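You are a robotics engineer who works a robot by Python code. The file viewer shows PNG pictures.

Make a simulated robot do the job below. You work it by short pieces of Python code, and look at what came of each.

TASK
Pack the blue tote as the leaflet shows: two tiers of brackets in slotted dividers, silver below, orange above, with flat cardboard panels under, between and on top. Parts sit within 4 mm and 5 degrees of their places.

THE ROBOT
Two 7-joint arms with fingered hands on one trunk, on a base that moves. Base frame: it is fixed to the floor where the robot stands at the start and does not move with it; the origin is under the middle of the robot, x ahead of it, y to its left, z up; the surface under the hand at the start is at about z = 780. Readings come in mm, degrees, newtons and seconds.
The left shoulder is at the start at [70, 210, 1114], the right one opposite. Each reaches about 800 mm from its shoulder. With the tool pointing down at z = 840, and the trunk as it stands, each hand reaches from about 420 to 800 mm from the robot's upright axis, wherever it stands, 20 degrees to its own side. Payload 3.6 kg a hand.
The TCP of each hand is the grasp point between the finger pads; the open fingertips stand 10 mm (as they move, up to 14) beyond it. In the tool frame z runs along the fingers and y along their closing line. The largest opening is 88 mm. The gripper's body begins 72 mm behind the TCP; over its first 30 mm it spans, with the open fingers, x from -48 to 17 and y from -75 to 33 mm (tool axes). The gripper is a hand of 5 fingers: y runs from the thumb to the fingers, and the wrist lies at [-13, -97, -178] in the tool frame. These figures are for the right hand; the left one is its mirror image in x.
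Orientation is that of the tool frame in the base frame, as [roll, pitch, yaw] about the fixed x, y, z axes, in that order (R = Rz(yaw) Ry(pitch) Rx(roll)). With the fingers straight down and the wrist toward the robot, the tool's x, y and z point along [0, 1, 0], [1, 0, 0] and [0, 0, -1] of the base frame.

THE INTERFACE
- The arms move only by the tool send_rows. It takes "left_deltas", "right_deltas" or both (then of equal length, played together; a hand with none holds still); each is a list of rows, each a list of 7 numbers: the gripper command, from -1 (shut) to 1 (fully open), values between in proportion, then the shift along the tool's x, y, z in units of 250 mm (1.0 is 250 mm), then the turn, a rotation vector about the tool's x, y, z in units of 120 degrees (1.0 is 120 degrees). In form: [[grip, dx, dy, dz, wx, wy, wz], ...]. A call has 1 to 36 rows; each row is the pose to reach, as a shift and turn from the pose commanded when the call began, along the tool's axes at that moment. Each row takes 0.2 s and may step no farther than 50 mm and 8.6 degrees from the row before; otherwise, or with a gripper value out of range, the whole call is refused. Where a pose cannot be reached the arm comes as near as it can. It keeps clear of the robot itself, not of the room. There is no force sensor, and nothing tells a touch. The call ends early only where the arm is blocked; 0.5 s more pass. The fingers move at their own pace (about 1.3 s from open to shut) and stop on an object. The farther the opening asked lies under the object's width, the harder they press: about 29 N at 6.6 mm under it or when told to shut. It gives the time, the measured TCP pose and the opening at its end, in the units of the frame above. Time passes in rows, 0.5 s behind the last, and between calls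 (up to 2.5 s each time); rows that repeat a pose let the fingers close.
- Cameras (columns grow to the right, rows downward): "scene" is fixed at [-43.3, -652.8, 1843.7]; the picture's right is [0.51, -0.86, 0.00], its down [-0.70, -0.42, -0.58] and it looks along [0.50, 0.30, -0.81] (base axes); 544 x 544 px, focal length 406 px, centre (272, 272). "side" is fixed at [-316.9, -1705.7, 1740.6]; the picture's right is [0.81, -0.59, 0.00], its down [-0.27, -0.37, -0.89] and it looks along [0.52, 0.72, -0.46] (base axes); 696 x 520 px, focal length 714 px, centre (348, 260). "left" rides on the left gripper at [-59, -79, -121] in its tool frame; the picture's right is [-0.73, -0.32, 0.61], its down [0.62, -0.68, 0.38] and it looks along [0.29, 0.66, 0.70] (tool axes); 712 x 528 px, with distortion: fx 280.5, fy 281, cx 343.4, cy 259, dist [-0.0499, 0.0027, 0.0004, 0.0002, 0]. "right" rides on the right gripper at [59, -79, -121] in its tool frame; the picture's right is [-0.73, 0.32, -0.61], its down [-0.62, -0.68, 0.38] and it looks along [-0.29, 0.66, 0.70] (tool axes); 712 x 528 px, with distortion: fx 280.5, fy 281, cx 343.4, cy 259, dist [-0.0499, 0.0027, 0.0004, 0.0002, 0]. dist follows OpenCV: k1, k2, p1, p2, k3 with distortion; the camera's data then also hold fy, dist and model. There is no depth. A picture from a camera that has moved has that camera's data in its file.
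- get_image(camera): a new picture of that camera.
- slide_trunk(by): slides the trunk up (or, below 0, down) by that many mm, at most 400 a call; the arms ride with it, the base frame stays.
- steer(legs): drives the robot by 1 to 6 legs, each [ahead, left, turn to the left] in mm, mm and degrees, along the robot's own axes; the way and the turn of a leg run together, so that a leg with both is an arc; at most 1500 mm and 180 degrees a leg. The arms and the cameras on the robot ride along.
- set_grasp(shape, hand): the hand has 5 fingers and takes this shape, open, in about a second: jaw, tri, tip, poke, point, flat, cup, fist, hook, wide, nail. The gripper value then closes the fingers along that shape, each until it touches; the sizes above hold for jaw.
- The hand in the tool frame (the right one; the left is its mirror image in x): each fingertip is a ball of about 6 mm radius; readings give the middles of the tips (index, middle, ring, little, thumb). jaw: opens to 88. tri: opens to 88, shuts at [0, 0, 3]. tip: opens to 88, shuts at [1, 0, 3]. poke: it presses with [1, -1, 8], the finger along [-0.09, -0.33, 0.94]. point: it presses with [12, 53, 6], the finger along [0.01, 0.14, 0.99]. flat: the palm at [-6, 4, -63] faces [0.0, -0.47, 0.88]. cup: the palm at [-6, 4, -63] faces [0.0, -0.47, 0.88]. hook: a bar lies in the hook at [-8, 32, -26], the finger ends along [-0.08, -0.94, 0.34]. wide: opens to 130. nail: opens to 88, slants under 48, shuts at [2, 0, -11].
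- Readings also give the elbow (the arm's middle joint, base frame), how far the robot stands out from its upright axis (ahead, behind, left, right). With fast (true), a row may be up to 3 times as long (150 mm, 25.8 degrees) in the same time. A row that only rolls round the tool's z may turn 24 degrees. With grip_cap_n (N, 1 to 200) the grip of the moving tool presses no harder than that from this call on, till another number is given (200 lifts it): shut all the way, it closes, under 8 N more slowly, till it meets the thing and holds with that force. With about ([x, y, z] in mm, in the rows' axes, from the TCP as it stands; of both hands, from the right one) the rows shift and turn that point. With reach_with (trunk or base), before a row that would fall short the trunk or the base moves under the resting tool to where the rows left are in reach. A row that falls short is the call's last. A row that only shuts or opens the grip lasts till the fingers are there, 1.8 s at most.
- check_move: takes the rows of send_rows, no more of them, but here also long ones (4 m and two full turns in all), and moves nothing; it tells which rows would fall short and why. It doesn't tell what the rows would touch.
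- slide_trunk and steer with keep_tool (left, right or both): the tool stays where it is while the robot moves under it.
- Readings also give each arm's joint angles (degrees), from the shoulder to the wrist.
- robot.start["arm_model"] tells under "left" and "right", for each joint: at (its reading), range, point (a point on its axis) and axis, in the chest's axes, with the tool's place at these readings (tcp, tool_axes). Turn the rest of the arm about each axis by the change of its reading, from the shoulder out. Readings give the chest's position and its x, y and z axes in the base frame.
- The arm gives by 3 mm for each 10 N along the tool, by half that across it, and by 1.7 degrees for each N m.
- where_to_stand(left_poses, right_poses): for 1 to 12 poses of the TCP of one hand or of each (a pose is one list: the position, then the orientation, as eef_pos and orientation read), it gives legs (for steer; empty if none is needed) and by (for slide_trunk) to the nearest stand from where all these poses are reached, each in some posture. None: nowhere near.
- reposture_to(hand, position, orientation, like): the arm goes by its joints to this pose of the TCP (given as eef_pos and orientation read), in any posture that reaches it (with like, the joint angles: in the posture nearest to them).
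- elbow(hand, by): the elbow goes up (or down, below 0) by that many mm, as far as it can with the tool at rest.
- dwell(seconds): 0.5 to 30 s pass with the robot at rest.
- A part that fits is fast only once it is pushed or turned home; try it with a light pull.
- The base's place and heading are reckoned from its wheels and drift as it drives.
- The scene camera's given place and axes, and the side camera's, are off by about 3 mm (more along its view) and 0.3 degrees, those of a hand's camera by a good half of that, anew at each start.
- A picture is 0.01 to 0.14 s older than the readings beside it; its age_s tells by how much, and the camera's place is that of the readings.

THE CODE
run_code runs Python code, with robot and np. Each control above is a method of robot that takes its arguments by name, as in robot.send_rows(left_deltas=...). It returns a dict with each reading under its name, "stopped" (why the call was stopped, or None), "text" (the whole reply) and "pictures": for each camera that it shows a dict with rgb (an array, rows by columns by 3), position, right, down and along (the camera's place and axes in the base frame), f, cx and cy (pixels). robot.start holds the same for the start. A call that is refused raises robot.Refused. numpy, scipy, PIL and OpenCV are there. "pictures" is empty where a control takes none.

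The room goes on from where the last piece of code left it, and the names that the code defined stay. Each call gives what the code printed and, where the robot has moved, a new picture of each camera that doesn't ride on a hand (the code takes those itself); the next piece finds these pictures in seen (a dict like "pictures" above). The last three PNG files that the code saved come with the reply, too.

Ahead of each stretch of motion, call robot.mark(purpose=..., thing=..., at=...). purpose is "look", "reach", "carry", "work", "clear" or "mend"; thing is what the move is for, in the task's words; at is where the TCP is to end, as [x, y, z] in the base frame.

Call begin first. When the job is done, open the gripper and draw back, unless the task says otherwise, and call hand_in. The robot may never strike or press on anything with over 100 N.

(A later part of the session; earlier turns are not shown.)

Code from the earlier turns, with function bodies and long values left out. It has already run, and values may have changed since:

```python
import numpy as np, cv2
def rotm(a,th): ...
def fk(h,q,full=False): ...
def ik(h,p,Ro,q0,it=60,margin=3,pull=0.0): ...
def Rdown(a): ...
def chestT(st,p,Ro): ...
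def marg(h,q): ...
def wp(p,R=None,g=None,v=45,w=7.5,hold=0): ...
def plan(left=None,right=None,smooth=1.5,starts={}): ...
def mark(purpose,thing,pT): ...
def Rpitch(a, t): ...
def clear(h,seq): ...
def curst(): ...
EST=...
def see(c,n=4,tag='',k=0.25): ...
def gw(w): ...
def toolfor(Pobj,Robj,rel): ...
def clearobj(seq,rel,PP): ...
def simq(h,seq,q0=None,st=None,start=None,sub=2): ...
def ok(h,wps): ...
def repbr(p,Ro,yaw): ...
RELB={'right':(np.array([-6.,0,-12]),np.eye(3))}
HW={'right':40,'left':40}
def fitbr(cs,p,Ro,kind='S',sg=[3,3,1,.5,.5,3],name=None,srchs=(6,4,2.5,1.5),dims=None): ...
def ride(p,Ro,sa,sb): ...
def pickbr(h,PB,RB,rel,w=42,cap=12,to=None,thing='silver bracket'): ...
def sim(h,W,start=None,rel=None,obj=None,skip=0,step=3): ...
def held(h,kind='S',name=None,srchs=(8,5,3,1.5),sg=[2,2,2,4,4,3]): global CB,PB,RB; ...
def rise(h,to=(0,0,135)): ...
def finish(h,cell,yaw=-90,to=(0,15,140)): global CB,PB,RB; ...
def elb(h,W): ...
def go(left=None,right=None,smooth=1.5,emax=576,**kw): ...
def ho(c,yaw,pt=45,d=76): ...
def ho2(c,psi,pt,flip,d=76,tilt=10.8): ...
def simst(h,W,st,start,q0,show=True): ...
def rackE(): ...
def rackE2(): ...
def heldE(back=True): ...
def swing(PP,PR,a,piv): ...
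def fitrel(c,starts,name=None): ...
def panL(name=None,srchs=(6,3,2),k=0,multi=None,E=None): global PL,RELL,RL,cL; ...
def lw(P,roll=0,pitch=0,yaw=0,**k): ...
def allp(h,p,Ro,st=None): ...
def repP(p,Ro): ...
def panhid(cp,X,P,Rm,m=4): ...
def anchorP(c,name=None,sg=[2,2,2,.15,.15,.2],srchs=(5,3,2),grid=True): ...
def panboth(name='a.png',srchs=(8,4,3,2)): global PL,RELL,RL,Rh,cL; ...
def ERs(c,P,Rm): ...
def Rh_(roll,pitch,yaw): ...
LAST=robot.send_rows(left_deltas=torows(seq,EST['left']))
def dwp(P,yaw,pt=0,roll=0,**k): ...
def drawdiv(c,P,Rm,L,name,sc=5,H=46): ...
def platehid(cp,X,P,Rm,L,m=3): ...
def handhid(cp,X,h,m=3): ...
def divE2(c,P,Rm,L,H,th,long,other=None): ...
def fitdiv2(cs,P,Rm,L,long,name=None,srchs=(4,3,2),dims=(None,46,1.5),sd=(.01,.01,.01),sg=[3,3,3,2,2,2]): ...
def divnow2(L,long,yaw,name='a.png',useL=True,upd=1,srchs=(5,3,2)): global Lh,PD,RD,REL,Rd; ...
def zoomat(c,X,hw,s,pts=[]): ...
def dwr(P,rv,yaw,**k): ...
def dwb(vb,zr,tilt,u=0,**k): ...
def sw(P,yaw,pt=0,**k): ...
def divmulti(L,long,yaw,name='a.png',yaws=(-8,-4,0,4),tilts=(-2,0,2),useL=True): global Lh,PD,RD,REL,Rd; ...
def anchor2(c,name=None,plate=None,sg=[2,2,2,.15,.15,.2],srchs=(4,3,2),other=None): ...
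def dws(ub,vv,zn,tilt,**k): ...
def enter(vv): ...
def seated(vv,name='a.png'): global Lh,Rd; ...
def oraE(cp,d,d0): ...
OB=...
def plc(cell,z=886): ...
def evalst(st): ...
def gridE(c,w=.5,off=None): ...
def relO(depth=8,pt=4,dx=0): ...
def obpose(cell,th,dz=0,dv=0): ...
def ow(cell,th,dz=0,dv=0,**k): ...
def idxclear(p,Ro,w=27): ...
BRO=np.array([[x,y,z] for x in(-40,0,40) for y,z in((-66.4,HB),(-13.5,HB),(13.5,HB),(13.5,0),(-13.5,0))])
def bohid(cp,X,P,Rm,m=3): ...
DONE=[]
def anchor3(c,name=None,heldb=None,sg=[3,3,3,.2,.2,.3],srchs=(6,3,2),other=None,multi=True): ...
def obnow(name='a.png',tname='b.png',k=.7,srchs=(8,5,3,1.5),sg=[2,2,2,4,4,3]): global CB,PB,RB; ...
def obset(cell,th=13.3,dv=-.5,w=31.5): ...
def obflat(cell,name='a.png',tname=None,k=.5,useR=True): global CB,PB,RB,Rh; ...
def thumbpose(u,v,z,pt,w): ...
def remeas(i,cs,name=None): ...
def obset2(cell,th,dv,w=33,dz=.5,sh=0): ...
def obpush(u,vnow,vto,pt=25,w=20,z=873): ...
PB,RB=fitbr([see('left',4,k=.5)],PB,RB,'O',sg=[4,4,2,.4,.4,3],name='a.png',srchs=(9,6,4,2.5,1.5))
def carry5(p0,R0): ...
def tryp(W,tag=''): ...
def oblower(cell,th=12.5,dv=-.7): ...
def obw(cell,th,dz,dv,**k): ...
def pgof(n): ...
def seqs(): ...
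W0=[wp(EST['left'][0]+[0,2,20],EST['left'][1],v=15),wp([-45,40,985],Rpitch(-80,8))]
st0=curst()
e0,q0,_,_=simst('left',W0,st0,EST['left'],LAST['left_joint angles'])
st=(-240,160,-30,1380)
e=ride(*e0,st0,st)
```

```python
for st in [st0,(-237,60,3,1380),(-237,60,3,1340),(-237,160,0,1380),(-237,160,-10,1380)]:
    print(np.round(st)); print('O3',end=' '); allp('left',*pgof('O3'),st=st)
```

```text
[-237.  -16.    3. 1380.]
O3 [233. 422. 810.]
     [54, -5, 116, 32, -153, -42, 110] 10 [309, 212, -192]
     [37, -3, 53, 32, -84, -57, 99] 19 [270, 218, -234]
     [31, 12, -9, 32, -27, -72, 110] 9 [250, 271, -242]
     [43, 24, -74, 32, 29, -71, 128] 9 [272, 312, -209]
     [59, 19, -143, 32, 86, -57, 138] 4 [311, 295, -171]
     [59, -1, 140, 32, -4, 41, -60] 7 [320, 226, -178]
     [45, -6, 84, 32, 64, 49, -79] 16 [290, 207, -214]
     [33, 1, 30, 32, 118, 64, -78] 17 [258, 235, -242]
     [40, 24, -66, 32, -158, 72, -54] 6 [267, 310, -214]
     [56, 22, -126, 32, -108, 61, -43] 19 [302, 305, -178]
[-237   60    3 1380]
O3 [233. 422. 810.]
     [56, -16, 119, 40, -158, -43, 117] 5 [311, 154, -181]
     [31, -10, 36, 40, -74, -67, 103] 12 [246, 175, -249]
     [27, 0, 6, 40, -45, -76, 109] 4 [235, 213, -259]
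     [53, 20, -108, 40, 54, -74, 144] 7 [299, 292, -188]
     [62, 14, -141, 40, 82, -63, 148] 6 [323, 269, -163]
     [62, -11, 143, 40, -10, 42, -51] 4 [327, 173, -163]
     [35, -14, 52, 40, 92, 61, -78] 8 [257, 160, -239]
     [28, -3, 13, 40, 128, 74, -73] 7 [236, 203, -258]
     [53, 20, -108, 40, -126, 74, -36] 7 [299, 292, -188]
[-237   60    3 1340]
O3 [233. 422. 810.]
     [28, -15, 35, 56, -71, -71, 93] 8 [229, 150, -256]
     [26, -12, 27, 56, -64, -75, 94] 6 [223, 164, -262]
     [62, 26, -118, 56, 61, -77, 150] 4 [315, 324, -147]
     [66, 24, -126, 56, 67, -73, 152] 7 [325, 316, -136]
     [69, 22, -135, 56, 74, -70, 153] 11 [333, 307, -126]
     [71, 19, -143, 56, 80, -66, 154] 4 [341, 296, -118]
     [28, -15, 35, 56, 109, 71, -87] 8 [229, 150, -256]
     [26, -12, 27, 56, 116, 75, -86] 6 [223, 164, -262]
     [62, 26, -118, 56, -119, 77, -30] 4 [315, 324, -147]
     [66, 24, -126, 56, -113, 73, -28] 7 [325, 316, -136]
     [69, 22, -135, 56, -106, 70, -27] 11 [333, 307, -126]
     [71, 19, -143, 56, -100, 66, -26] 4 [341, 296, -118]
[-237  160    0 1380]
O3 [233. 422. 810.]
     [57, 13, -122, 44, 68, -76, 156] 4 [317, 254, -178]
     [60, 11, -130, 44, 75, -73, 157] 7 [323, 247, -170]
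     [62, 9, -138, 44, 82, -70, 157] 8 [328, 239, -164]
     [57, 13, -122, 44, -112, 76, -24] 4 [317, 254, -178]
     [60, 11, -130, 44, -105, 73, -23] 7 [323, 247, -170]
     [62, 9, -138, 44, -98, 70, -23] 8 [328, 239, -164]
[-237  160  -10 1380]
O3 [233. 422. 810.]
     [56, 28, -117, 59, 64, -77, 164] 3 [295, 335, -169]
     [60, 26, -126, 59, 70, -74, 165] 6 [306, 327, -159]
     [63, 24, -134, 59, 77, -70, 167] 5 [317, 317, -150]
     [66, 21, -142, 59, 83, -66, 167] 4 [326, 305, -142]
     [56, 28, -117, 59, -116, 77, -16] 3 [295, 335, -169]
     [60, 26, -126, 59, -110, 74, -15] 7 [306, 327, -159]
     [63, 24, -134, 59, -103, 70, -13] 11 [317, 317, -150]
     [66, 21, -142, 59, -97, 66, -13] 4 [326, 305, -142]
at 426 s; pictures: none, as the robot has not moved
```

```python
import itertools,time
p3,R3o=pgof('O3'); c3=(-50.3,-99.7)
pS,RS=EST['left']
def out3(a): 
    u1,v1,z1,y1,u2,v2,z2,y2,pt=a
    return [wp(pS+[0,2,22],RS,v=15),wp(pS+[15,25,70],Rpitch(-82,15),v=35),wp([u1,v1,z1],Rpitch(y1,pt)),wp([u2,v2,z2],Rpitch(y2,pt)),wp(p3+[0,0,50],R3o,v=30)]
def back3(a,c=c3):
    u1,v1,z1,y1,u2,v2,z2,y2,pt=a
    return [wp(p3+[0,0,55],R3o,v=20),wp([u2,v2,z2],Rpitch(y2,pt)),wp([u1,v1,z1],Rpitch(y1,pt)),obw(c,17,95,50),obw(c,22,68,-6,v=25)]
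rng=np.random.default_rng(1); res=[]; t0=time.time()
while time.time()-t0<45:
    a=(rng.uniform(20,160),rng.uniform(120,330),rng.uniform(960,1010),rng.uniform(-50,10),rng.uniform(130,230),rng.uniform(330,430),rng.uniform(900,970),rng.uniform(30,80),rng.uniform(-8,10))
    W=out3(a)+[wp(p3,R3o)]+back3(a)
    pl=plan(W)['left']; s=simq('left',pl); Q=np.array([x[0] for x in s]); M=np.array([marg('left',q) for q in Q])
    res.append((round(M.min(),1),round(max(x[2] for x in s),1),int(np.abs(np.diff(Q,axis=0)).max()),len(pl),np.round(a).astype(int).tolist(),np.round(Q[np.argmin([np.linalg.norm(x[0]-p3) for x in pl])]).astype(int).tolist(),np.round(Q[-1]).astype(int).tolist()))
res.sort(key=lambda r:(r[1]>1,-r[0]+.2*r[2])); print(len(res))
for r in res[:8]: print(r, ok('left',out3(r[4])+[wp(p3,R3o)]+back3(r[4]))[0][:90])
```

```text
31
(np.float64(0.0), np.float64(342.2), 80, 61, [59, 154, 1008, -19, 142, 392, 954, 61, 9], [55, -8, 113, 39, -146, -40, 105], [28, -19, 39, 2, -152, 81, 45]) left hand would fall short: row 8, 9, 10, 11, 12, 13, 14, 15, 16, 17, 18, 19, 20, 21, 22, 
(np.float64(0.0), np.float64(359.1), 81, 62, [79, 260, 983, -15, 214, 403, 926, 52, -1], [58, -7, 121, 40, -158, -38, 109], [28, -19, 40, 2, -153, 81, 45]) left hand would fall short: row 9, 10, 11, 12, 13, 14, 15, 16, 17, 18, 19, 20, 21, 22, 23 
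(np.float64(0.0), np.float64(307.4), 84, 63, [144, 186, 961, 0, 136, 339, 967, 68, -2], [55, -9, 112, 40, -146, -40, 104], [-32, -6, -26, 117, -137, 74, 98]) left hand would fall short: row 7, 8, 9, 10, 11, 12, 13, 14, 15, 16, 17, 18, 19, 20, 21, 2
(np.float64(0.0), np.float64(348.4), 89, 62, [48, 175, 998, -33, 179, 428, 967, 66, 2], [54, -9, 108, 40, -140, -41, 102], [28, -19, 39, 2, -152, 81, 45]) left hand would fall short: row 8, 9, 10, 11, 12, 13, 14, 15, 16, 17, 18, 19, 20, 21, 22, 
(np.float64(0.0), np.float64(611.6), 89, 67, [47, 137, 1003, 2, 218, 377, 919, 30, 4], [50, -10, 98, 39, -128, -44, 99], [65, -23, 147, 144, -164, 81, -23]) left hand would fall short: row 6, 7, 8, 9, 10, 11, 12, 13, 14, 15, 16, 17, 18, 19, 20, 21
(np.float64(0.0), np.float64(348.9), 90, 62, [91, 285, 975, -4, 183, 345, 968, 50, -3], [57, -8, 117, 40, -151, -39, 107], [28, -19, 39, 2, -152, 81, 45]) left hand would fall short: row 9, 10, 11, 12, 13, 14, 15, 16, 17, 18, 19, 20, 21, 22, 23 
(np.float64(0.0), np.float64(248.9), 91, 62, [108, 266, 986, -31, 170, 424, 914, 79, 6], [57, -8, 117, 40, -152, -39, 107], [-31, -5, -27, 117, -136, 74, 99]) left hand would fall short: row 9, 10, 11, 12, 13, 14, 15, 16, 17, 18, 19, 20, 21, 22, 23 
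(np.float64(0.0), np.float64(364.4), 92, 63, [117, 158, 980, -50, 156, 372, 907, 62, -1], [54, -9, 107, 40, -139, -41, 102], [28, -19, 39, 2, -152, 81, 45]) left hand would fall short: row 9, 10, 11, 12, 13, 14, 15, 16, 17, 18, 19, 20, 21, 22, 23,
at 426 s; pictures: scene, side
```

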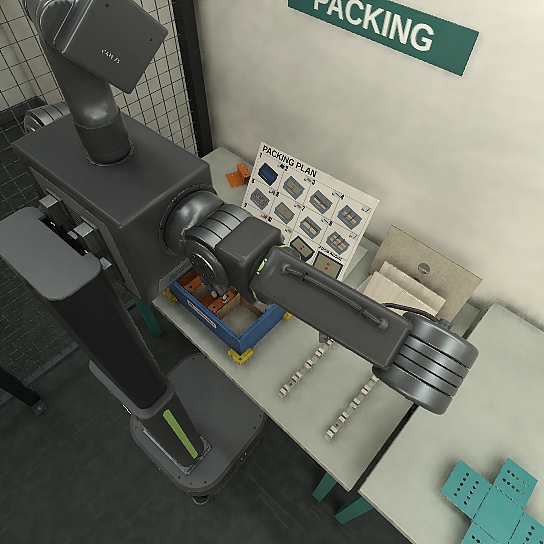

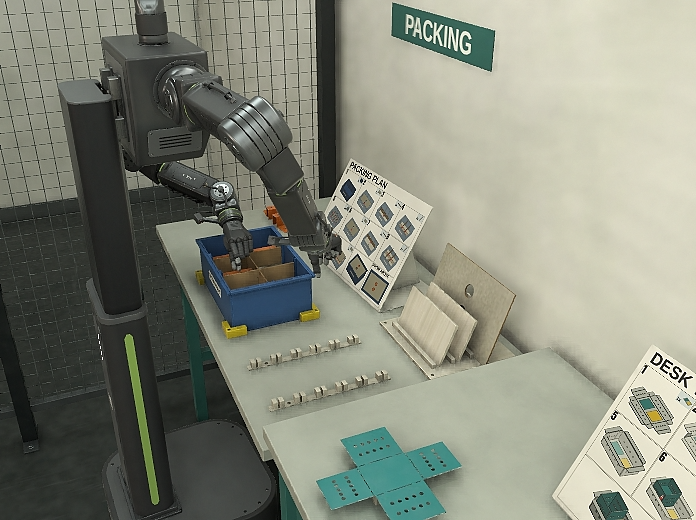

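```python
st=curst()
def fromchest(st,pc,Rc):
    Rz=rotm([0,0,1],np.radians(st[2])); return Rz@pc+[st[0],st[1],st[3]],Rz@Rc
hov=p3+[0,0,70]
for q in ([37,-3,53,40,-84,-57,99],[45,-6,84,40,-112,-49,100],[33,3,20,40,-55,-66,103]):
    qh,e=ik('left',*chestT(st,hov,R3o),np.array(q,float),it=100,margin=0); print('hover q',np.round(qh).astype(int).tolist(),round(e,1),np.round(marg('left',qh)).min())
    for a in [(60,60,990,-10,170,300,960,70,4),(20,40,990,0,150,280,970,80,4),(100,100,990,-10,190,330,950,70,4),(60,-20,1000,-10,150,230,980,70,4),(100,200,990,0,200,370,940,70,4)]:
        W=[wp(p3,R3o,v=25)]+back3(a)+[obw(c3,22,0,-7,v=25)]
        print('   ',a,end=' '); _=simst('left',W,st,(hov,R3o),qh)
```

```text
hover q [36, -15, 56, 60, -80, -61, 79] 0.0 8.0
    (60, 60, 990, -10, 170, 300, 960, 70, 4) left 38 rows; margin 0 j 2 row 11 err 0.3 dq 15 elb v 333 80 end [-3, 22, -62, 102, 62, -34, -64]
    (20, 40, 990, 0, 150, 280, 970, 80, 4) left 40 rows; margin 0 j 2 row 11 err 0.3 dq 16 elb v 362 77 end [11, 27, -80, 102, 59, -21, -48]
    (100, 100, 990, -10, 190, 330, 950, 70, 4) left 38 rows; margin 0 j 2 row 11 err 0.3 dq 12 elb v 302 85 end [-12, 16, -50, 102, 60, -43, -72]
    (60, -20, 1000, -10, 150, 230, 980, 70, 4) left 39 rows; margin 0 j 2 row 11 err 0.3 dq 19 elb v 351 75 end [7, 26, -74, 102, 61, -25, -54]
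    (100, 200, 990, 0, 200, 370, 940, 70, 4) left 38 rows; margin 0 j 2 row 11 err 0.3 dq 13 elb v 262 91 end [-19, 9, -39, 102, 57, -53, -80]
hover q [51, -19, 88, 60, -108, -45, 80] 0.0 4.0
    (60, 60, 990, -10, 170, 300, 960, 70, 4) left 38 rows; margin 0 j 2 row 6 err 0.3 dq 41 elb v 333 81 end [-3, 22, -62, 102, 62, -34, -63]
    (20, 40, 990, 0, 150, 280, 970, 80, 4) left 40 rows; margin 0 j 2 row 6 err 0.3 dq 49 elb v 363 78 end [12, 27, -80, 102, 59, -21, -48]
    (100, 100, 990, -10, 190, 330, 950, 70, 4) left 38 rows; margin 0 j 2 row 6 err 0.3 dq 48 elb v 310 94 end [-10, 18, -52, 102, 60, -41, -70]
    (60, -20, 1000, -10, 150, 230, 980, 70, 4) left 39 rows; margin 0 j 2 row 11 err 0.2 dq 27 elb v 351 75 end [7, 26, -74, 102, 61, -25, -54]
    (100, 200, 990, 0, 200, 370, 940, 70, 4) left 38 rows; margin 0 j 2 row 8 err 318.6 dq 92 elb v 186 101 end [22, -17, 40, 2, -149, 79, 35]
hover q [25, -1, 23, 60, -52, -78, 86] 0.0 3.0
    (60, 60, 990, -10, 170, 300, 960, 70, 4) left 38 rows; margin 0 j 6 row 9 err 0.2 dq 14 elb v 355 128 end [6, 26, -73, 102, 61, -26, -55]
    (20, 40, 990, 0, 150, 280, 970, 80, 4) left 40 rows; margin 0 j 2 row 7 err 0.3 dq 14 elb v 363 78 end [12, 27, -80, 102, 59, -21, -48]
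    (100, 100, 990, -10, 190, 330, 950, 70, 4) left 38 rows; margin 2 j 6 row 9 err 0.2 dq 12 elb v 346 148 end [0, 24, -66, 102, 62, -31, -60]
    (60, -20, 1000, -10, 150, 230, 980, 70, 4) left 39 rows; margin 0 j 2 row 8 err 0.2 dq 13 elb v 351 75 end [7, 26, -74, 102, 61, -25, -54]
    (100, 200, 990, 0, 200, 370, 940, 70, 4) left 38 rows; margin 4 j 6 row 0 err 0.3 dq 11 elb v 355 175 end [-3, 22, -62, 102, 62, -34, -63]
at 426 s; pictures: none, as the robot has not moved
```

```python
hov=p3+[0,0,55]
def back3(a,c=c3):
    u1,v1,z1,y1,u2,v2,z2,y2,pt=a
    return [wp(p3+[0,0,14],R3o,v=12),wp(p3+[-4,-14,48],Rpitch(95,2),v=20),wp([u2,v2,z2],Rpitch(y2,pt)),wp([u1,v1,z1],Rpitch(y1,4)),obw(c,17,95,50),obw(c,22,68,-6,v=25)]
for q in ([35,-3,40,40,-70,-62,99],[56,20,-126,40,72,-61,137]):
    qh,e=ik('left',*chestT(st,hov,R3o),np.array(q,float),it=100,margin=8); print('hover q',np.round(qh).astype(int).tolist(),round(e,1),np.round(marg('left',qh)).min())
    for a in [(110,200,975,-15,190,380,885,50,0),(120,230,975,0,200,385,885,60,-4),(130,230,970,-20,200,380,885,35,0),(100,150,985,-15,180,330,900,40,0),(140,240,970,-35,210,380,885,25,0)]:
        W=[wp(p3,R3o,v=25)]+back3(a)+[obw(c3,22,0,-7,v=25)]
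        print('   ',a,end=' '); e_,q_,m_,pl=simst('left',W,st,(hov,R3o),qh)
        print('        hand',{k:v for k,v in clear('left',pl).items() if v[0]<45},'load',{k:v for k,v in clearobj(pl[7:-4],relO(),BRO).items() if v[0]<45})
```

```text
hover q [31, -8, 41, 56, -68, -68, 84] 0.0 13.0
    (110, 200, 975, -15, 190, 380, 885, 50, 0) left 37 rows; margin 7 j 2 row 9 err 0.3 dq 10 elb v 240 136 end [-22, 5, -35, 102, 55, -57, -83]
        hand {'table': (27, 2, 0), 'tote': (7, 36, 4)} load {'tote': (14, 25)}
    (120, 230, 975, 0, 200, 385, 885, 60, -4) left 37 rows; margin 4 j 2 row 13 err 0.2 dq 11 elb v 220 115 end [-24, 2, -32, 102, 54, -60, -85]
        hand {'table': (27, 2, 0), 'tote': (7, 36, 4)} load {'tote': (14, 25)}
    (130, 230, 970, -20, 200, 380, 885, 35, 0) left 37 rows; margin 8 j 2 row 8 err 0.2 dq 10 elb v 238 144 end [-23, 4, -33, 102, 54, -58, -84]
        hand {'table': (27, 2, 0), 'tote': (7, 36, 4)} load {'tote': (14, 25)}
    (100, 150, 985, -15, 180, 330, 900, 40, 0) left 37 rows; margin 3 j 2 row 10 err 0.3 dq 10 elb v 240 115 end [-22, 6, -36, 102, 55, -56, -82]
        hand {'table': (27, 2, 0), 'tote': (7, 36, 4)} load {'tote': (14, 25)}
    (140, 240, 970, -35, 210, 380, 885, 25, 0) left 38 rows; margin 6 j 6 row 24 err 0.3 dq 10 elb v 271 148 end [-24, 2, -32, 102, 54, -59, -85]
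        hand {'table': (27, 2, 0), 'tote': (7, 37, 4)} load {'tote': (14, 26)}
hover q [68, 32, -130, 56, 68, -68, 146] 0.0 13.0
    (110, 200, 975, -15, 190, 380, 885, 50, 0) left 37 rows; margin 0 j 3 row 12 err 0.3 dq 10 elb v 452 266 end [53, 16, -132, 102, -59, -22, 106]
        hand {'table': (27, 2, 0), 'tote': (7, 36, 4)} load {'tote': (14, 25)}
    (120, 230, 975, 0, 200, 385, 885, 60, -4) left 37 rows; margin 0 j 3 row 14 err 0.3 dq 10 elb v 452 261 end [54, 14, -134, 102, -60, -24, 109]
        hand {'table': (27, 2, 0), 'tote': (7, 36, 4)} load {'tote': (14, 25)}
    (130, 230, 970, -20, 200, 380, 885, 35, 0) left 37 rows; margin 0 j 3 row 13 err 0.3 dq 10 elb v 467 275 end [50, 18, -128, 102, -57, -19, 101]
        hand {'table': (27, 2, 0), 'tote': (7, 36, 4)} load {'tote': (14, 25)}
    (100, 150, 985, -15, 180, 330, 900, 40, 0) left 37 rows; margin 0 j 3 row 12 err 0.3 dq 10 elb v 423 256 end [55, 13, -135, 102, -61, -25, 111]
        hand {'table': (27, 2, 0), 'tote': (7, 36, 4)} load {'tote': (14, 25)}
    (140, 240, 970, -35, 210, 380, 885, 25, 0) left 38 rows; margin 0 j 3 row 14 err 0.2 dq 10 elb v 474 287 end [46, 20, -123, 102, -52, -15, 92]
        hand {'table': (27, 2, 0), 'tote': (7, 37, 4)} load {'tote': (14, 26)}
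at 426 s; pictures: none, as the robot has not moved
```

```python
HW['left']=40
Wup=[wp(pS+[0,2,22],RS,v=15),wp([-10,20,985],Rpitch(-88,12),g=gw(40),v=35)]
e0,q0,_,_=simst('left',Wup,st,EST['left'],LAST['left_joint angles'])
for dz,yw,off in [(55,101.5,(0,0)),(85,101.5,(0,0)),(100,80,(-10,-10)),(110,60,(-20,-20))]:
    hv=p3+[off[0],off[1],dz]; Rv=Rpitch(yw,2)
    qh,e=ik('left',*chestT(st,hv,Rv),np.array([31,-8,41,56,-68,-68,84],float),it=100,margin=8); print(dz,yw,np.round(qh).astype(int).tolist(),round(e,1),np.round(marg('left',qh)).min())
    seq=[(*fromchest(st,*fk('left',q0+(qh-q0)*s)),0) for s in np.linspace(0,1,21)]
    print('   ',[np.round(x[0]).astype(int).tolist() for x in seq[::2]]); print('   ',{k:v for k,v in clear('left',seq).items() if v[0]<120})
```

```text
left 6 rows; margin 13 j 4 row 5 err 0.3 dq 8 elb v 376 348 end [-6, 39, -43, 131, -126, 58, 137]
55 101.5 [31, -8, 42, 57, -66, -68, 82] 0.2 13.0
    [[-10, 20, 985], [103, 18, 1016], [211, 46, 1065], [302, 109, 1119], [366, 199, 1164], [398, 305, 1185], [396, 408, 1171], [369, 486, 1119], [326, 520, 1038], [278, 498, 946], [233, 422, 865]]
    {'leaf': (85, 7, 0), 'table': (74, 20, 4), 'fence': (98, 16, 4), 'wall': (82, 11, 3), 'tote': (94, 2, 0)}
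85 101.5 [30, -11, 42, 65, -66, -71, 76] 0.0 10.0
    [[-10, 20, 985], [103, 13, 1023], [210, 39, 1079], [299, 100, 1140], [361, 190, 1192], [390, 297, 1217], [388, 401, 1205], [361, 480, 1153], [320, 516, 1071], [275, 496, 977], [233, 422, 895]]
    {'leaf': (108, 7, 0), 'table': (104, 20, 4), 'fence': (103, 16, 4), 'wall': (91, 11, 3), 'tote': (98, 1, 0)}
100 80 [21, -15, 39, 83, -53, -63, 49] 0.0 8.0
    [[-10, 20, 985], [90, 4, 1031], [186, 19, 1092], [268, 68, 1155], [329, 148, 1206], [361, 247, 1231], [366, 348, 1220], [346, 430, 1171], [310, 474, 1091], [267, 469, 997], [223, 412, 910]]
    {'leaf': (112, 20, 15), 'table': (119, 20, 4), 'wall': (117, 11, 3), 'tote': (104, 1, 0)}
110 60 [13, -14, 35, 94, -34, -60, 26] 0.0 9.0
    [[-10, 20, 985], [77, -3, 1035], [164, 5, 1098], [241, 48, 1160], [301, 123, 1209], [336, 218, 1231], [345, 316, 1218], [330, 398, 1168], [298, 444, 1091], [256, 446, 1002], [213, 402, 920]]
    {'tote': (109, 0, 0)}
at 426 s; pictures: none, as the robot has not moved
```

```python
aB=(120,215,975,-18,195,380,885,42,0)
def outL(y1,p1,y2,p2,y3,p3_):
    return [wp(pS+[0,2,22],RS,v=15),wp(pS+[25,40,75],Rpitch(-88,15),g=gw(40),v=35),wp(p1,Rpitch(y1,8)),wp(p2,Rpitch(y2,4)),wp(p3_,Rpitch(y3,2)),wp(p3+[0,0,50],R3o,v=30)]
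for args in [(-80,(55,290,975),-25,(70,450,945),40,(160,450,895)),(-80,(70,280,975),-25,(110,430,930),45,(180,440,885)),(-85,(100,260,975),-30,(170,400,920),40,(215,420,885)),(-85,(120,240,975),-40,(220,380,920),30,(235,410,885)),(-88,(140,230,985),-50,(260,360,930),20,(260,410,885))]:
    W=outL(*args); pl=plan(W)['left']; s=simq('left',pl); Q=np.array([x[0] for x in s]); M=np.array([marg('left',q) for q in Q])
    print(args,len(pl),'margin',int(M.min()),'j',M.min(0).argmin()+1,'err',round(max(x[2] for x in s),1),'dq',int(np.abs(np.diff(Q,axis=0)).max()),'elb',int(max(x[1][1] for x in s)),'min|j6|',int(np.abs(Q[:,5]).min()),np.round(Q[-1]).astype(int).tolist())
    print('    out:',ok('left',W)[0][:80],'| round:',ok('left',W+[wp(p3,R3o)]+back3(aB))[0][:110])
```

```text
(-80, (55, 290, 975), -25, (70, 450, 945), 40, (160, 450, 895)) 36 margin 0 j 6 err 0.2 dq 25 elb 503 min|j6| 2 [49, 36, -85, 54, 38, -81, 135]
    out: every row is in reach | round: every row is in reach
(-80, (70, 280, 975), -25, (110, 430, 930), 45, (180, 440, 885)) 36 margin 0 j 5 err 116.3 dq 82 elb 498 min|j6| 5 [65, -12, 124, 54, -156, -33, 103]
    out: every row is in reach | round: every row is in reach
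(-85, (100, 260, 975), -30, (170, 400, 920), 40, (215, 420, 885)) 36 margin 0 j 5 err 119.4 dq 82 elb 469 min|j6| 12 [65, -13, 123, 54, -155, -33, 102]
    out: every row is in reach | round: every row is in reach
(-85, (120, 240, 975), -40, (220, 380, 920), 30, (235, 410, 885)) 36 margin 0 j 5 err 121.2 dq 82 elb 452 min|j6| 14 [65, -13, 123, 55, -154, -33, 102]
    out: every row is in reach | round: every row is in reach
(-88, (140, 230, 985), -50, (260, 360, 930), 20, (260, 410, 885)) 37 margin 0 j 5 err 122.8 dq 84 elb 441 min|j6| 16 [64, -13, 120, 55, -151, -34, 100]
    out: every row is in reach | round: every row is in reach
at 426 s; pictures: scene, side
```

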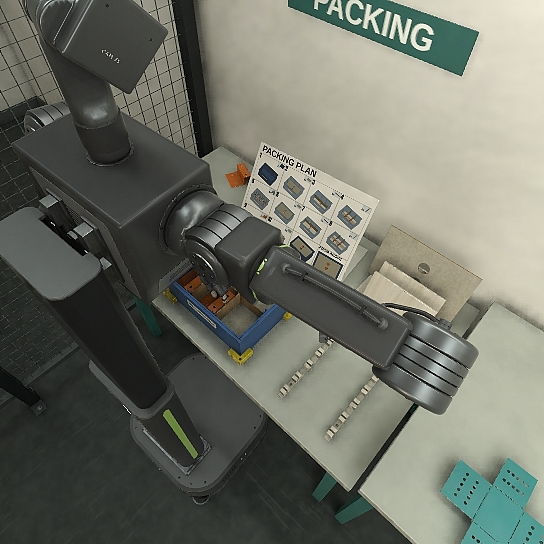

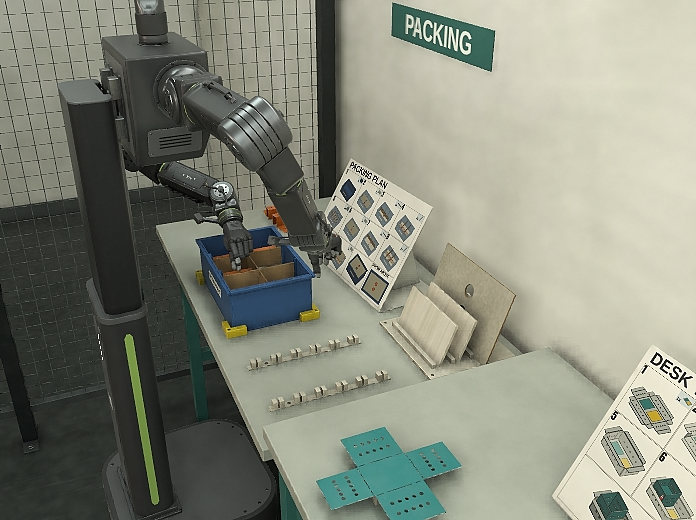

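```python
W=outL(-80,(70,280,975),-25,(110,430,930),45,(180,440,885))
pl=plan(W)['left']; print({k:v for k,v in clear('left',pl).items() if v[0]<60},min(idxclear(p,Ro,(g+1)*44) for p,Ro,g in pl))
mark('reach','orange bracket',p3)
go(left=W)
PB,RB=fitbr([see('left',4,k=.5)],OB['O3'][0].copy(),Rdown(OB['O3'][1]),'O',sg=[4,4,2,.4,.4,3],name='a.png',srchs=(9,6,4,2.5,1.5)); repbr(PB,RB,100)
```

```text
{'tote': (36, 0, 3)} 8.0
left est [233.  422.  860.4] read-est [ 2.6 -3.7 -2. ] [-0.49, -0.1, 0.09] w 38.1 q [53, 36, -94, 55, 44, -79, 138] elb [  23.  367. 1215.]
t 434.9 chest [-235.  -16. 1378.] stopped None
fit [0.57, -1.15, 1.53, 0.2, -0.04, -0.61] sd [0.09, 0.13, 0.21, 0.22, 0.16, 0.09] n 82 med 0.09
bracket [233.6 420.8 816.8] rot [0.2, -0.04, 0.89]
at 435 s; pictures: scene, side, a.png
```

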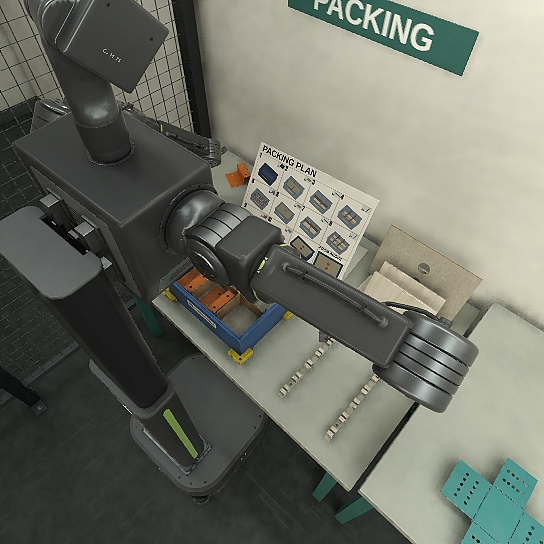

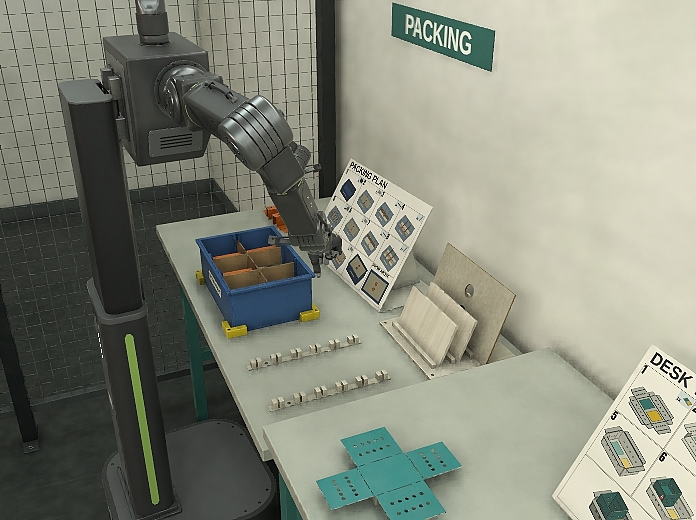

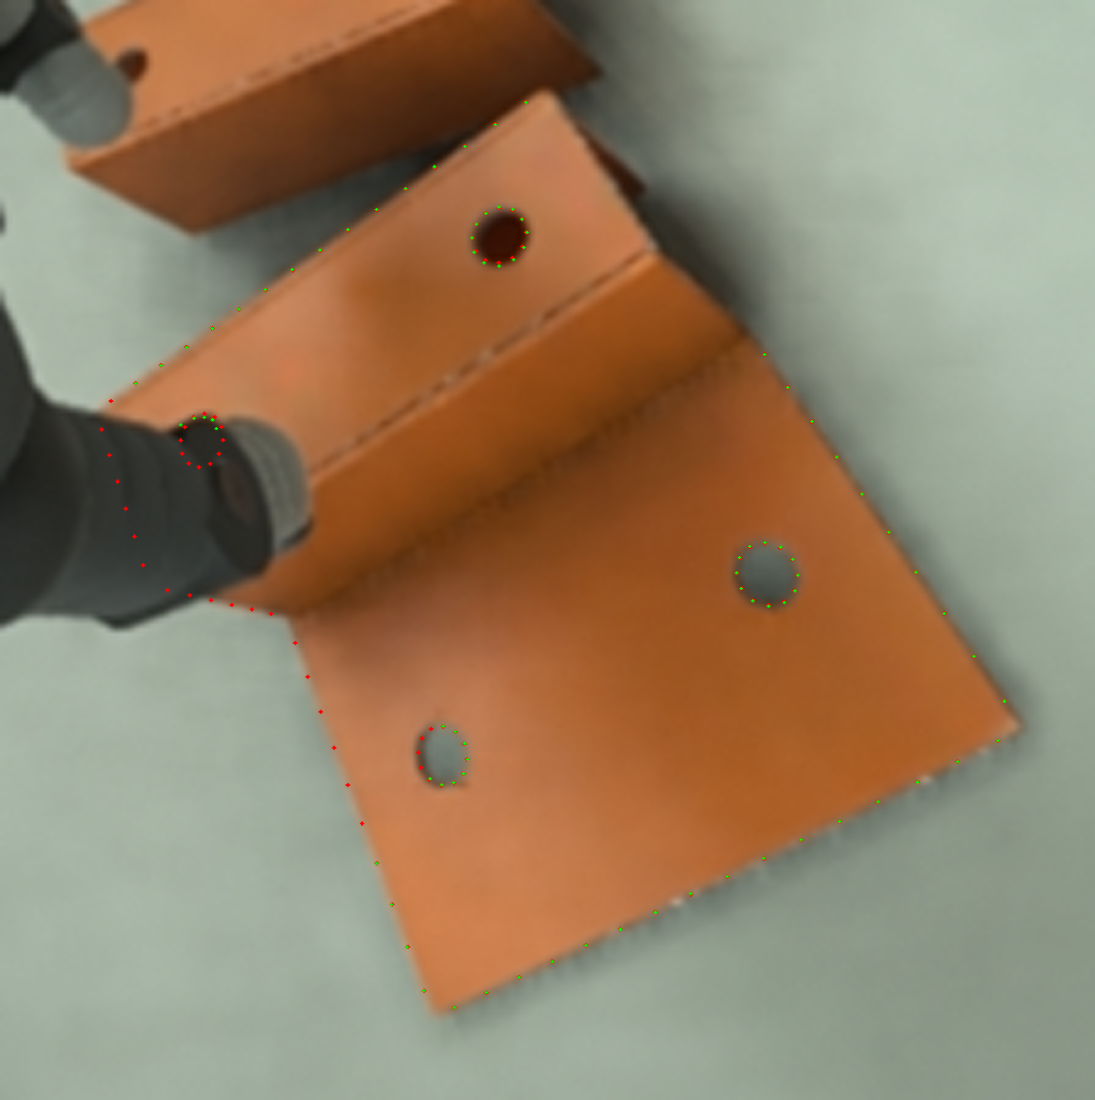

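```python
cell=(-50.3,-99.7); tilt=23; dvo=-7
RELB['left']=relO(8.5); pg,Rg=toolfor(PB,RB,relO(8.5)); HW['left']=27
def back3(p0,R0,a):
    u1,v1,z1,y1,u2,v2,z2,y2,pt=a
    return [wp(p0+[0,0,14],R0,v=12),wp(p0+[-4,-16,48],Rpitch(95,2),v=20),wp([u2,v2,z2],Rpitch(y2,pt)),wp([u1,v1,z1],Rpitch(y1,4)),ow(cell,18,98,55,v=42),ow(cell,tilt,70,dvo+1.5,v=25)]
for a in [(120,215,980,-18,195,375,888,42,0),(130,235,975,-35,200,375,888,30,0),(110,200,980,-45,180,350,900,25,0)]:
    W=[wp(pg,Rg,v=25)]+back3(pg,Rg,a)
    sim('left',W,rel=RELB['left'],obj=BRO,skip=7); tryp(W+[ow(cell,tilt,0,dvo,v=25)]); print(ok('left',W+[ow(cell,tilt,0,dvo,v=25)]))
```

```text
34 rows; min margin 3 j 6 err 0.3 elbow v 483 314 end q [52, 25, -120, 117, -25, -20, 67]
  hand {'table': (27, 2, 0)}
  load {'tote': (12, 26)}
   every row is in reach
 37 margin 3 j 6 err 0.3 elb 483 maxstep 10 end [38, 24, -113, 102, -35, -9, 67]
('every row is in reach', 37)
35 rows; min margin 3 j 6 err 0.3 elbow v 489 319 end q [49, 26, -118, 117, -20, -19, 60]
  hand {'table': (27, 2, 0)}
  load {'tote': (12, 27)}
   every row is in reach
 38 margin 3 j 6 err 0.3 elb 489 maxstep 10 end [37, 25, -111, 102, -28, -8, 59]
('every row is in reach', 38)
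35 rows; min margin 3 j 6 err 0.3 elbow v 486 320 end q [49, 26, -117, 117, -18, -19, 58]
  hand {'table': (27, 2, 0)}
  load {'tote': (12, 27)}
   every row is in reach
 38 margin 3 j 6 err 0.3 elb 486 maxstep 10 end [36, 25, -111, 102, -26, -8, 57]
('every row is in reach', 38)
at 435 s; pictures: scene, side
```

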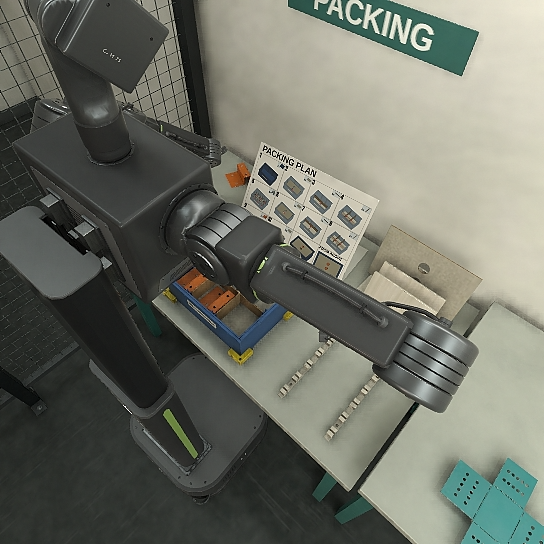

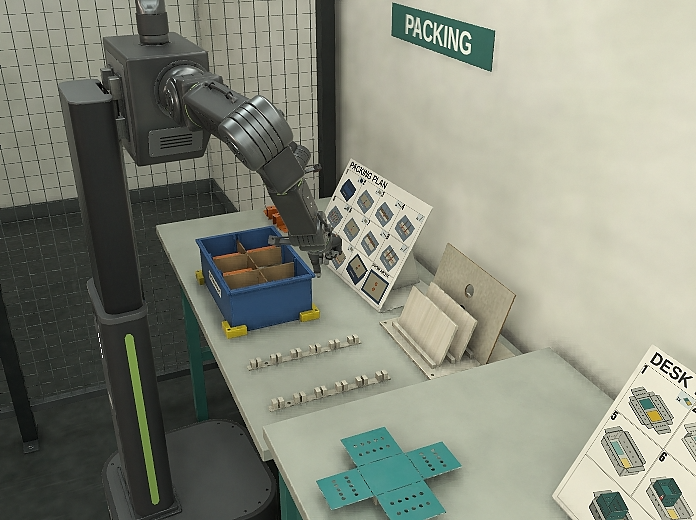

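```python
pg,Rg=pickbr('left',PB,RB,relO(8.5),w=38,cap=13,to=toolfor(*obpose(cell,tilt,0,dvo),relO())[0],thing='orange bracket')
held('left','O',name='c.png')
p0,R0=EST['left']
W=back3(p0,R0,(120,215,990,-20,195,375,888,40,0))
sim('left',W,rel=RELB['left'],obj=BRO,skip=4)
assert abs(RELB['left'][0][2]+5)<2.8 and 18<LAST['left_width']<28
go(left=W,k=0); obnow(k=1)
```

```text
left est [233.6 420.9 811.4] read-est [ 3.   0.1 -0.2] [0.14, -0.1, 0.1] w 23.6 q [48, 26, -93, 34, 43, -69, 133] elb [  28.  316. 1185.]
t 438.6 chest [-235.  -16. 1378.] stopped None
[[-2.1, 16.6, 2.3], [6.6, -2.7, -46.0], [21.3, -6.1, -50.7], [29.7, -6.9, -56.6], [-0.9, -17.9, 2.1]]
fit [-1.57, -0.1, -0.24, 0.22, 0.22, -2.26] sd [0.09, 0.18, 0.22, 0.33, 0.16, 0.07] n 78 med 0.1
in tool [ 1.6  0.6 -5.1] [3.7 0.1 2.3] was [ 0.   0.4 -5.4] [4. 0. 0.]
32 rows; min margin 3 j 6 err 0.2 elbow v 486 317 end q [50, 25, -119, 118, -23, -21, 65]
  hand {'table': (24, 0, 0)}
  load {'tote': (12, 27)}
   every row is in reach
left est [ -51.9 -114.6  964.5] read-est [-1.4 -0.6 -0.7] [-0.07, 0.06, -0.03] w 22.4 q [50, 25, -120, 118, -26, -22, 68] elb [  28.  316. 1184.]
t 445.6 chest [-236.  -17. 1381.] stopped None
fit [0.69, 0.11, -0.03, -1.2, 0.34, 2.44] sd [0.09, 0.25, 0.15, 0.32, 0.11, 0.11] n 78 med 0.17
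anchor [36, 36, 36, 36, 36, 36, 13, 17, 18] shift [-3.3  0.2 -0.4]
tool [ -55.1 -114.1  962.7] minus expected [-3.2  0.4 -1.7]
in tool [ 2.2  0.5 -5.2] [ 2.5  0.8 -0.1] was [ 1.6  0.6 -5.1] [3.7 0.1 2.3]
bracket [ -52.9 -112.2  967.5] rot [-24.13, -0.14, 2.68]
flange edge [[-95.4, -67.7, 908.9], [-15.4, -64.0, 908.3]] index clearance 61.6 tips [0.0, 16.1, 2.6] [-0.9, -17.9, 2.1]
at 446 s; pictures: scene, side, c.png, a.png, b.png
```

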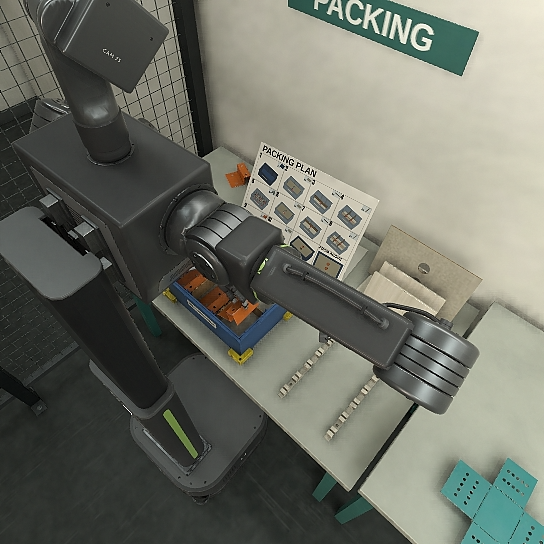

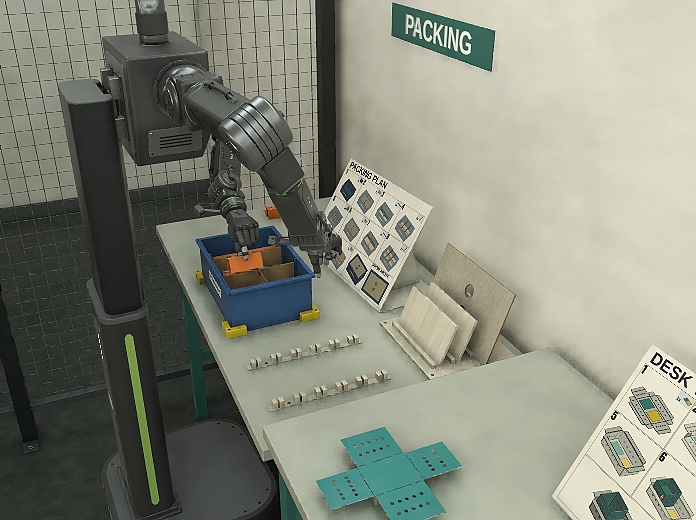

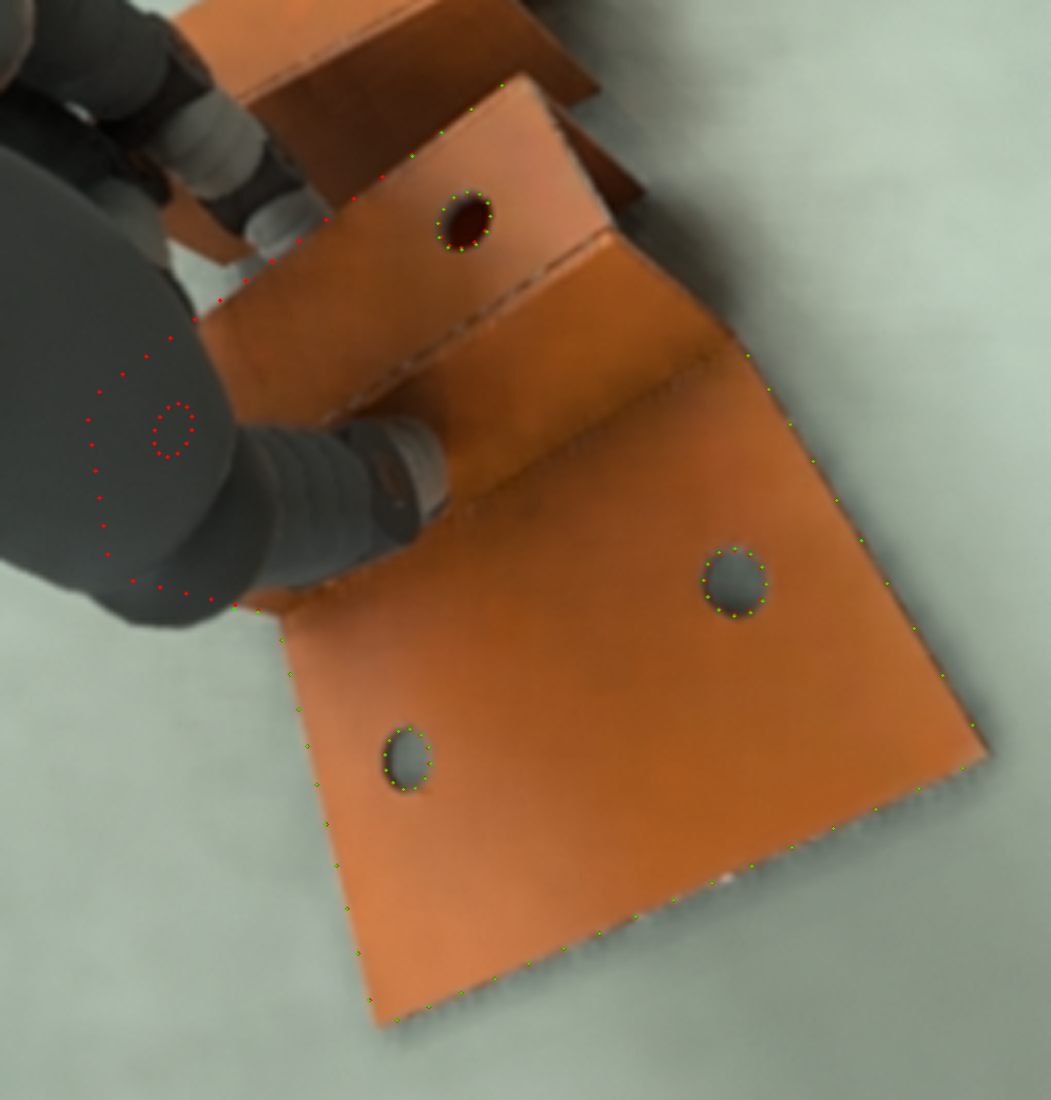

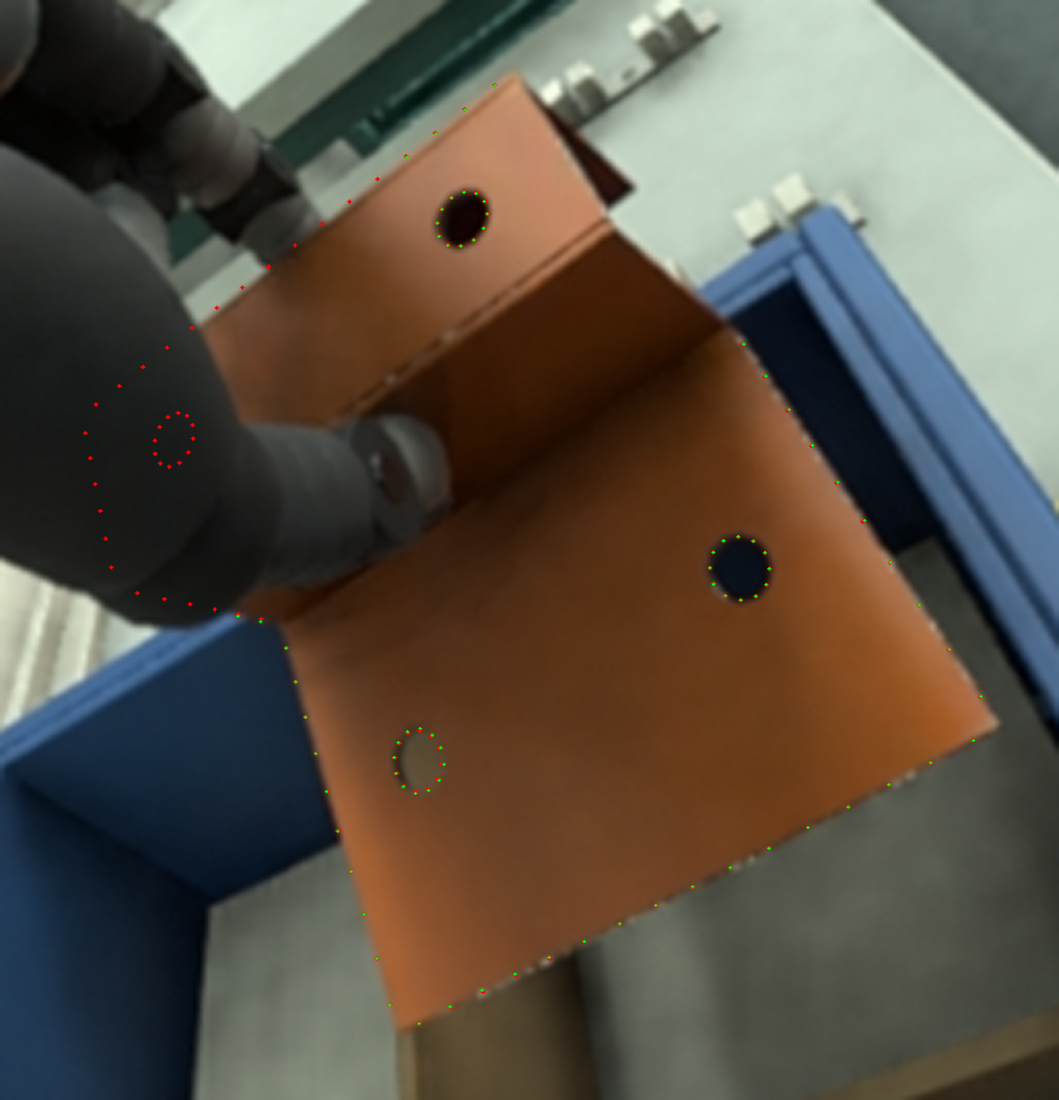

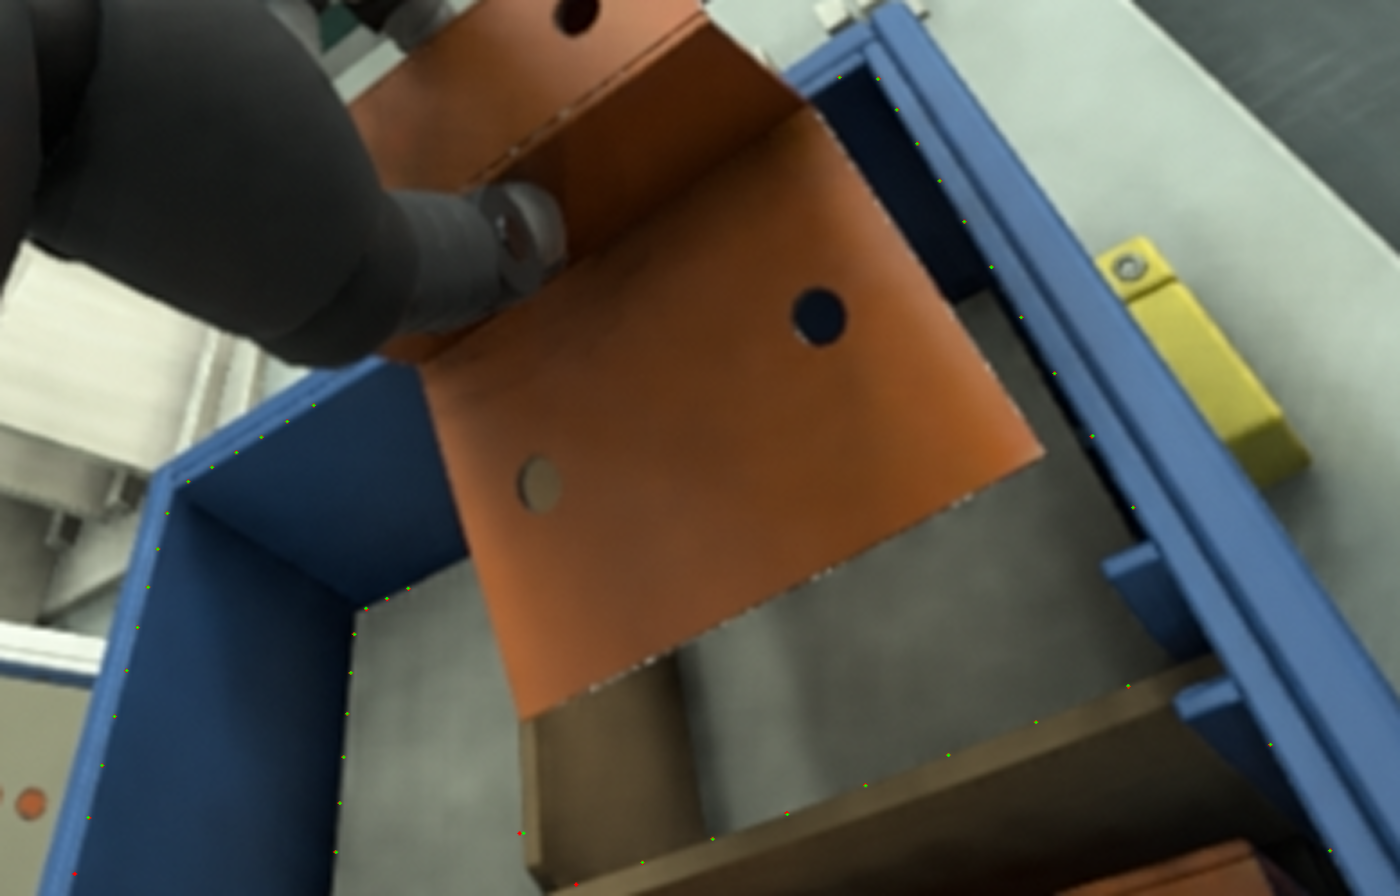

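```python
def oblower(cell,th,dv,dz=2.2):
    W=[ow(cell,th,62,dv+1.5,v=5,w=1.5),ow(cell,th,18,dv+1.2,v=16),ow(cell,th,dz,dv,v=7)]
    print('index clearance on the way',min(idxclear(p,Ro) for p,Ro,_ in plan(left=W)['left']),{k:v for k,v in clear('left',plan(left=W)['left']).items() if v[0]<15})
    go(left=W,k=0); obnow(srchs=(6,3,1.5),k=1)
oblower(cell,tilt,dvo)
```

```text
index clearance on the way 7.8 {'tote': (8, 7, 4)}
left est [ -52.6 -116.   896.6] read-est [ 2.4 -0.4  2.6] [0.13, -0.18, -0.41] w 22.4 q [42, 23, -116, 103, -31, -10, 66] elb [   3.  305. 1150.]
t 447.9 chest [-236.  -17. 1381.] stopped None
fit [-0.01, 0.34, 0.24, -0.27, 0.33, 0.03] sd [0.1, 0.3, 0.18, 0.36, 0.11, 0.18] n 51 med 0.19
anchor [25, 13, 0, 20, 25, 25, 25, 25, 24] shift [0.4 0.5 2.2]
tool [ -51.2 -115.9  898.9] minus expected [1.4 0.1 2.3]
in tool [ 2.2  0.3 -5.5] [ 2.3  0.5 -0.2] was [ 2.2  0.5 -5.2] [ 2.5  0.8 -0.1]
bracket [ -48.9 -113.8  904. ] rot [-23.16, 0.31, -0.13]
flange edge [[-89.0, -66.3, 846.1], [-9.0, -66.6, 845.7]] index clearance 8.1 tips [0.0, 16.1, 2.6] [-0.9, -17.9, 2.1]
at 448 s; pictures: scene, side, a.png, b.png
```

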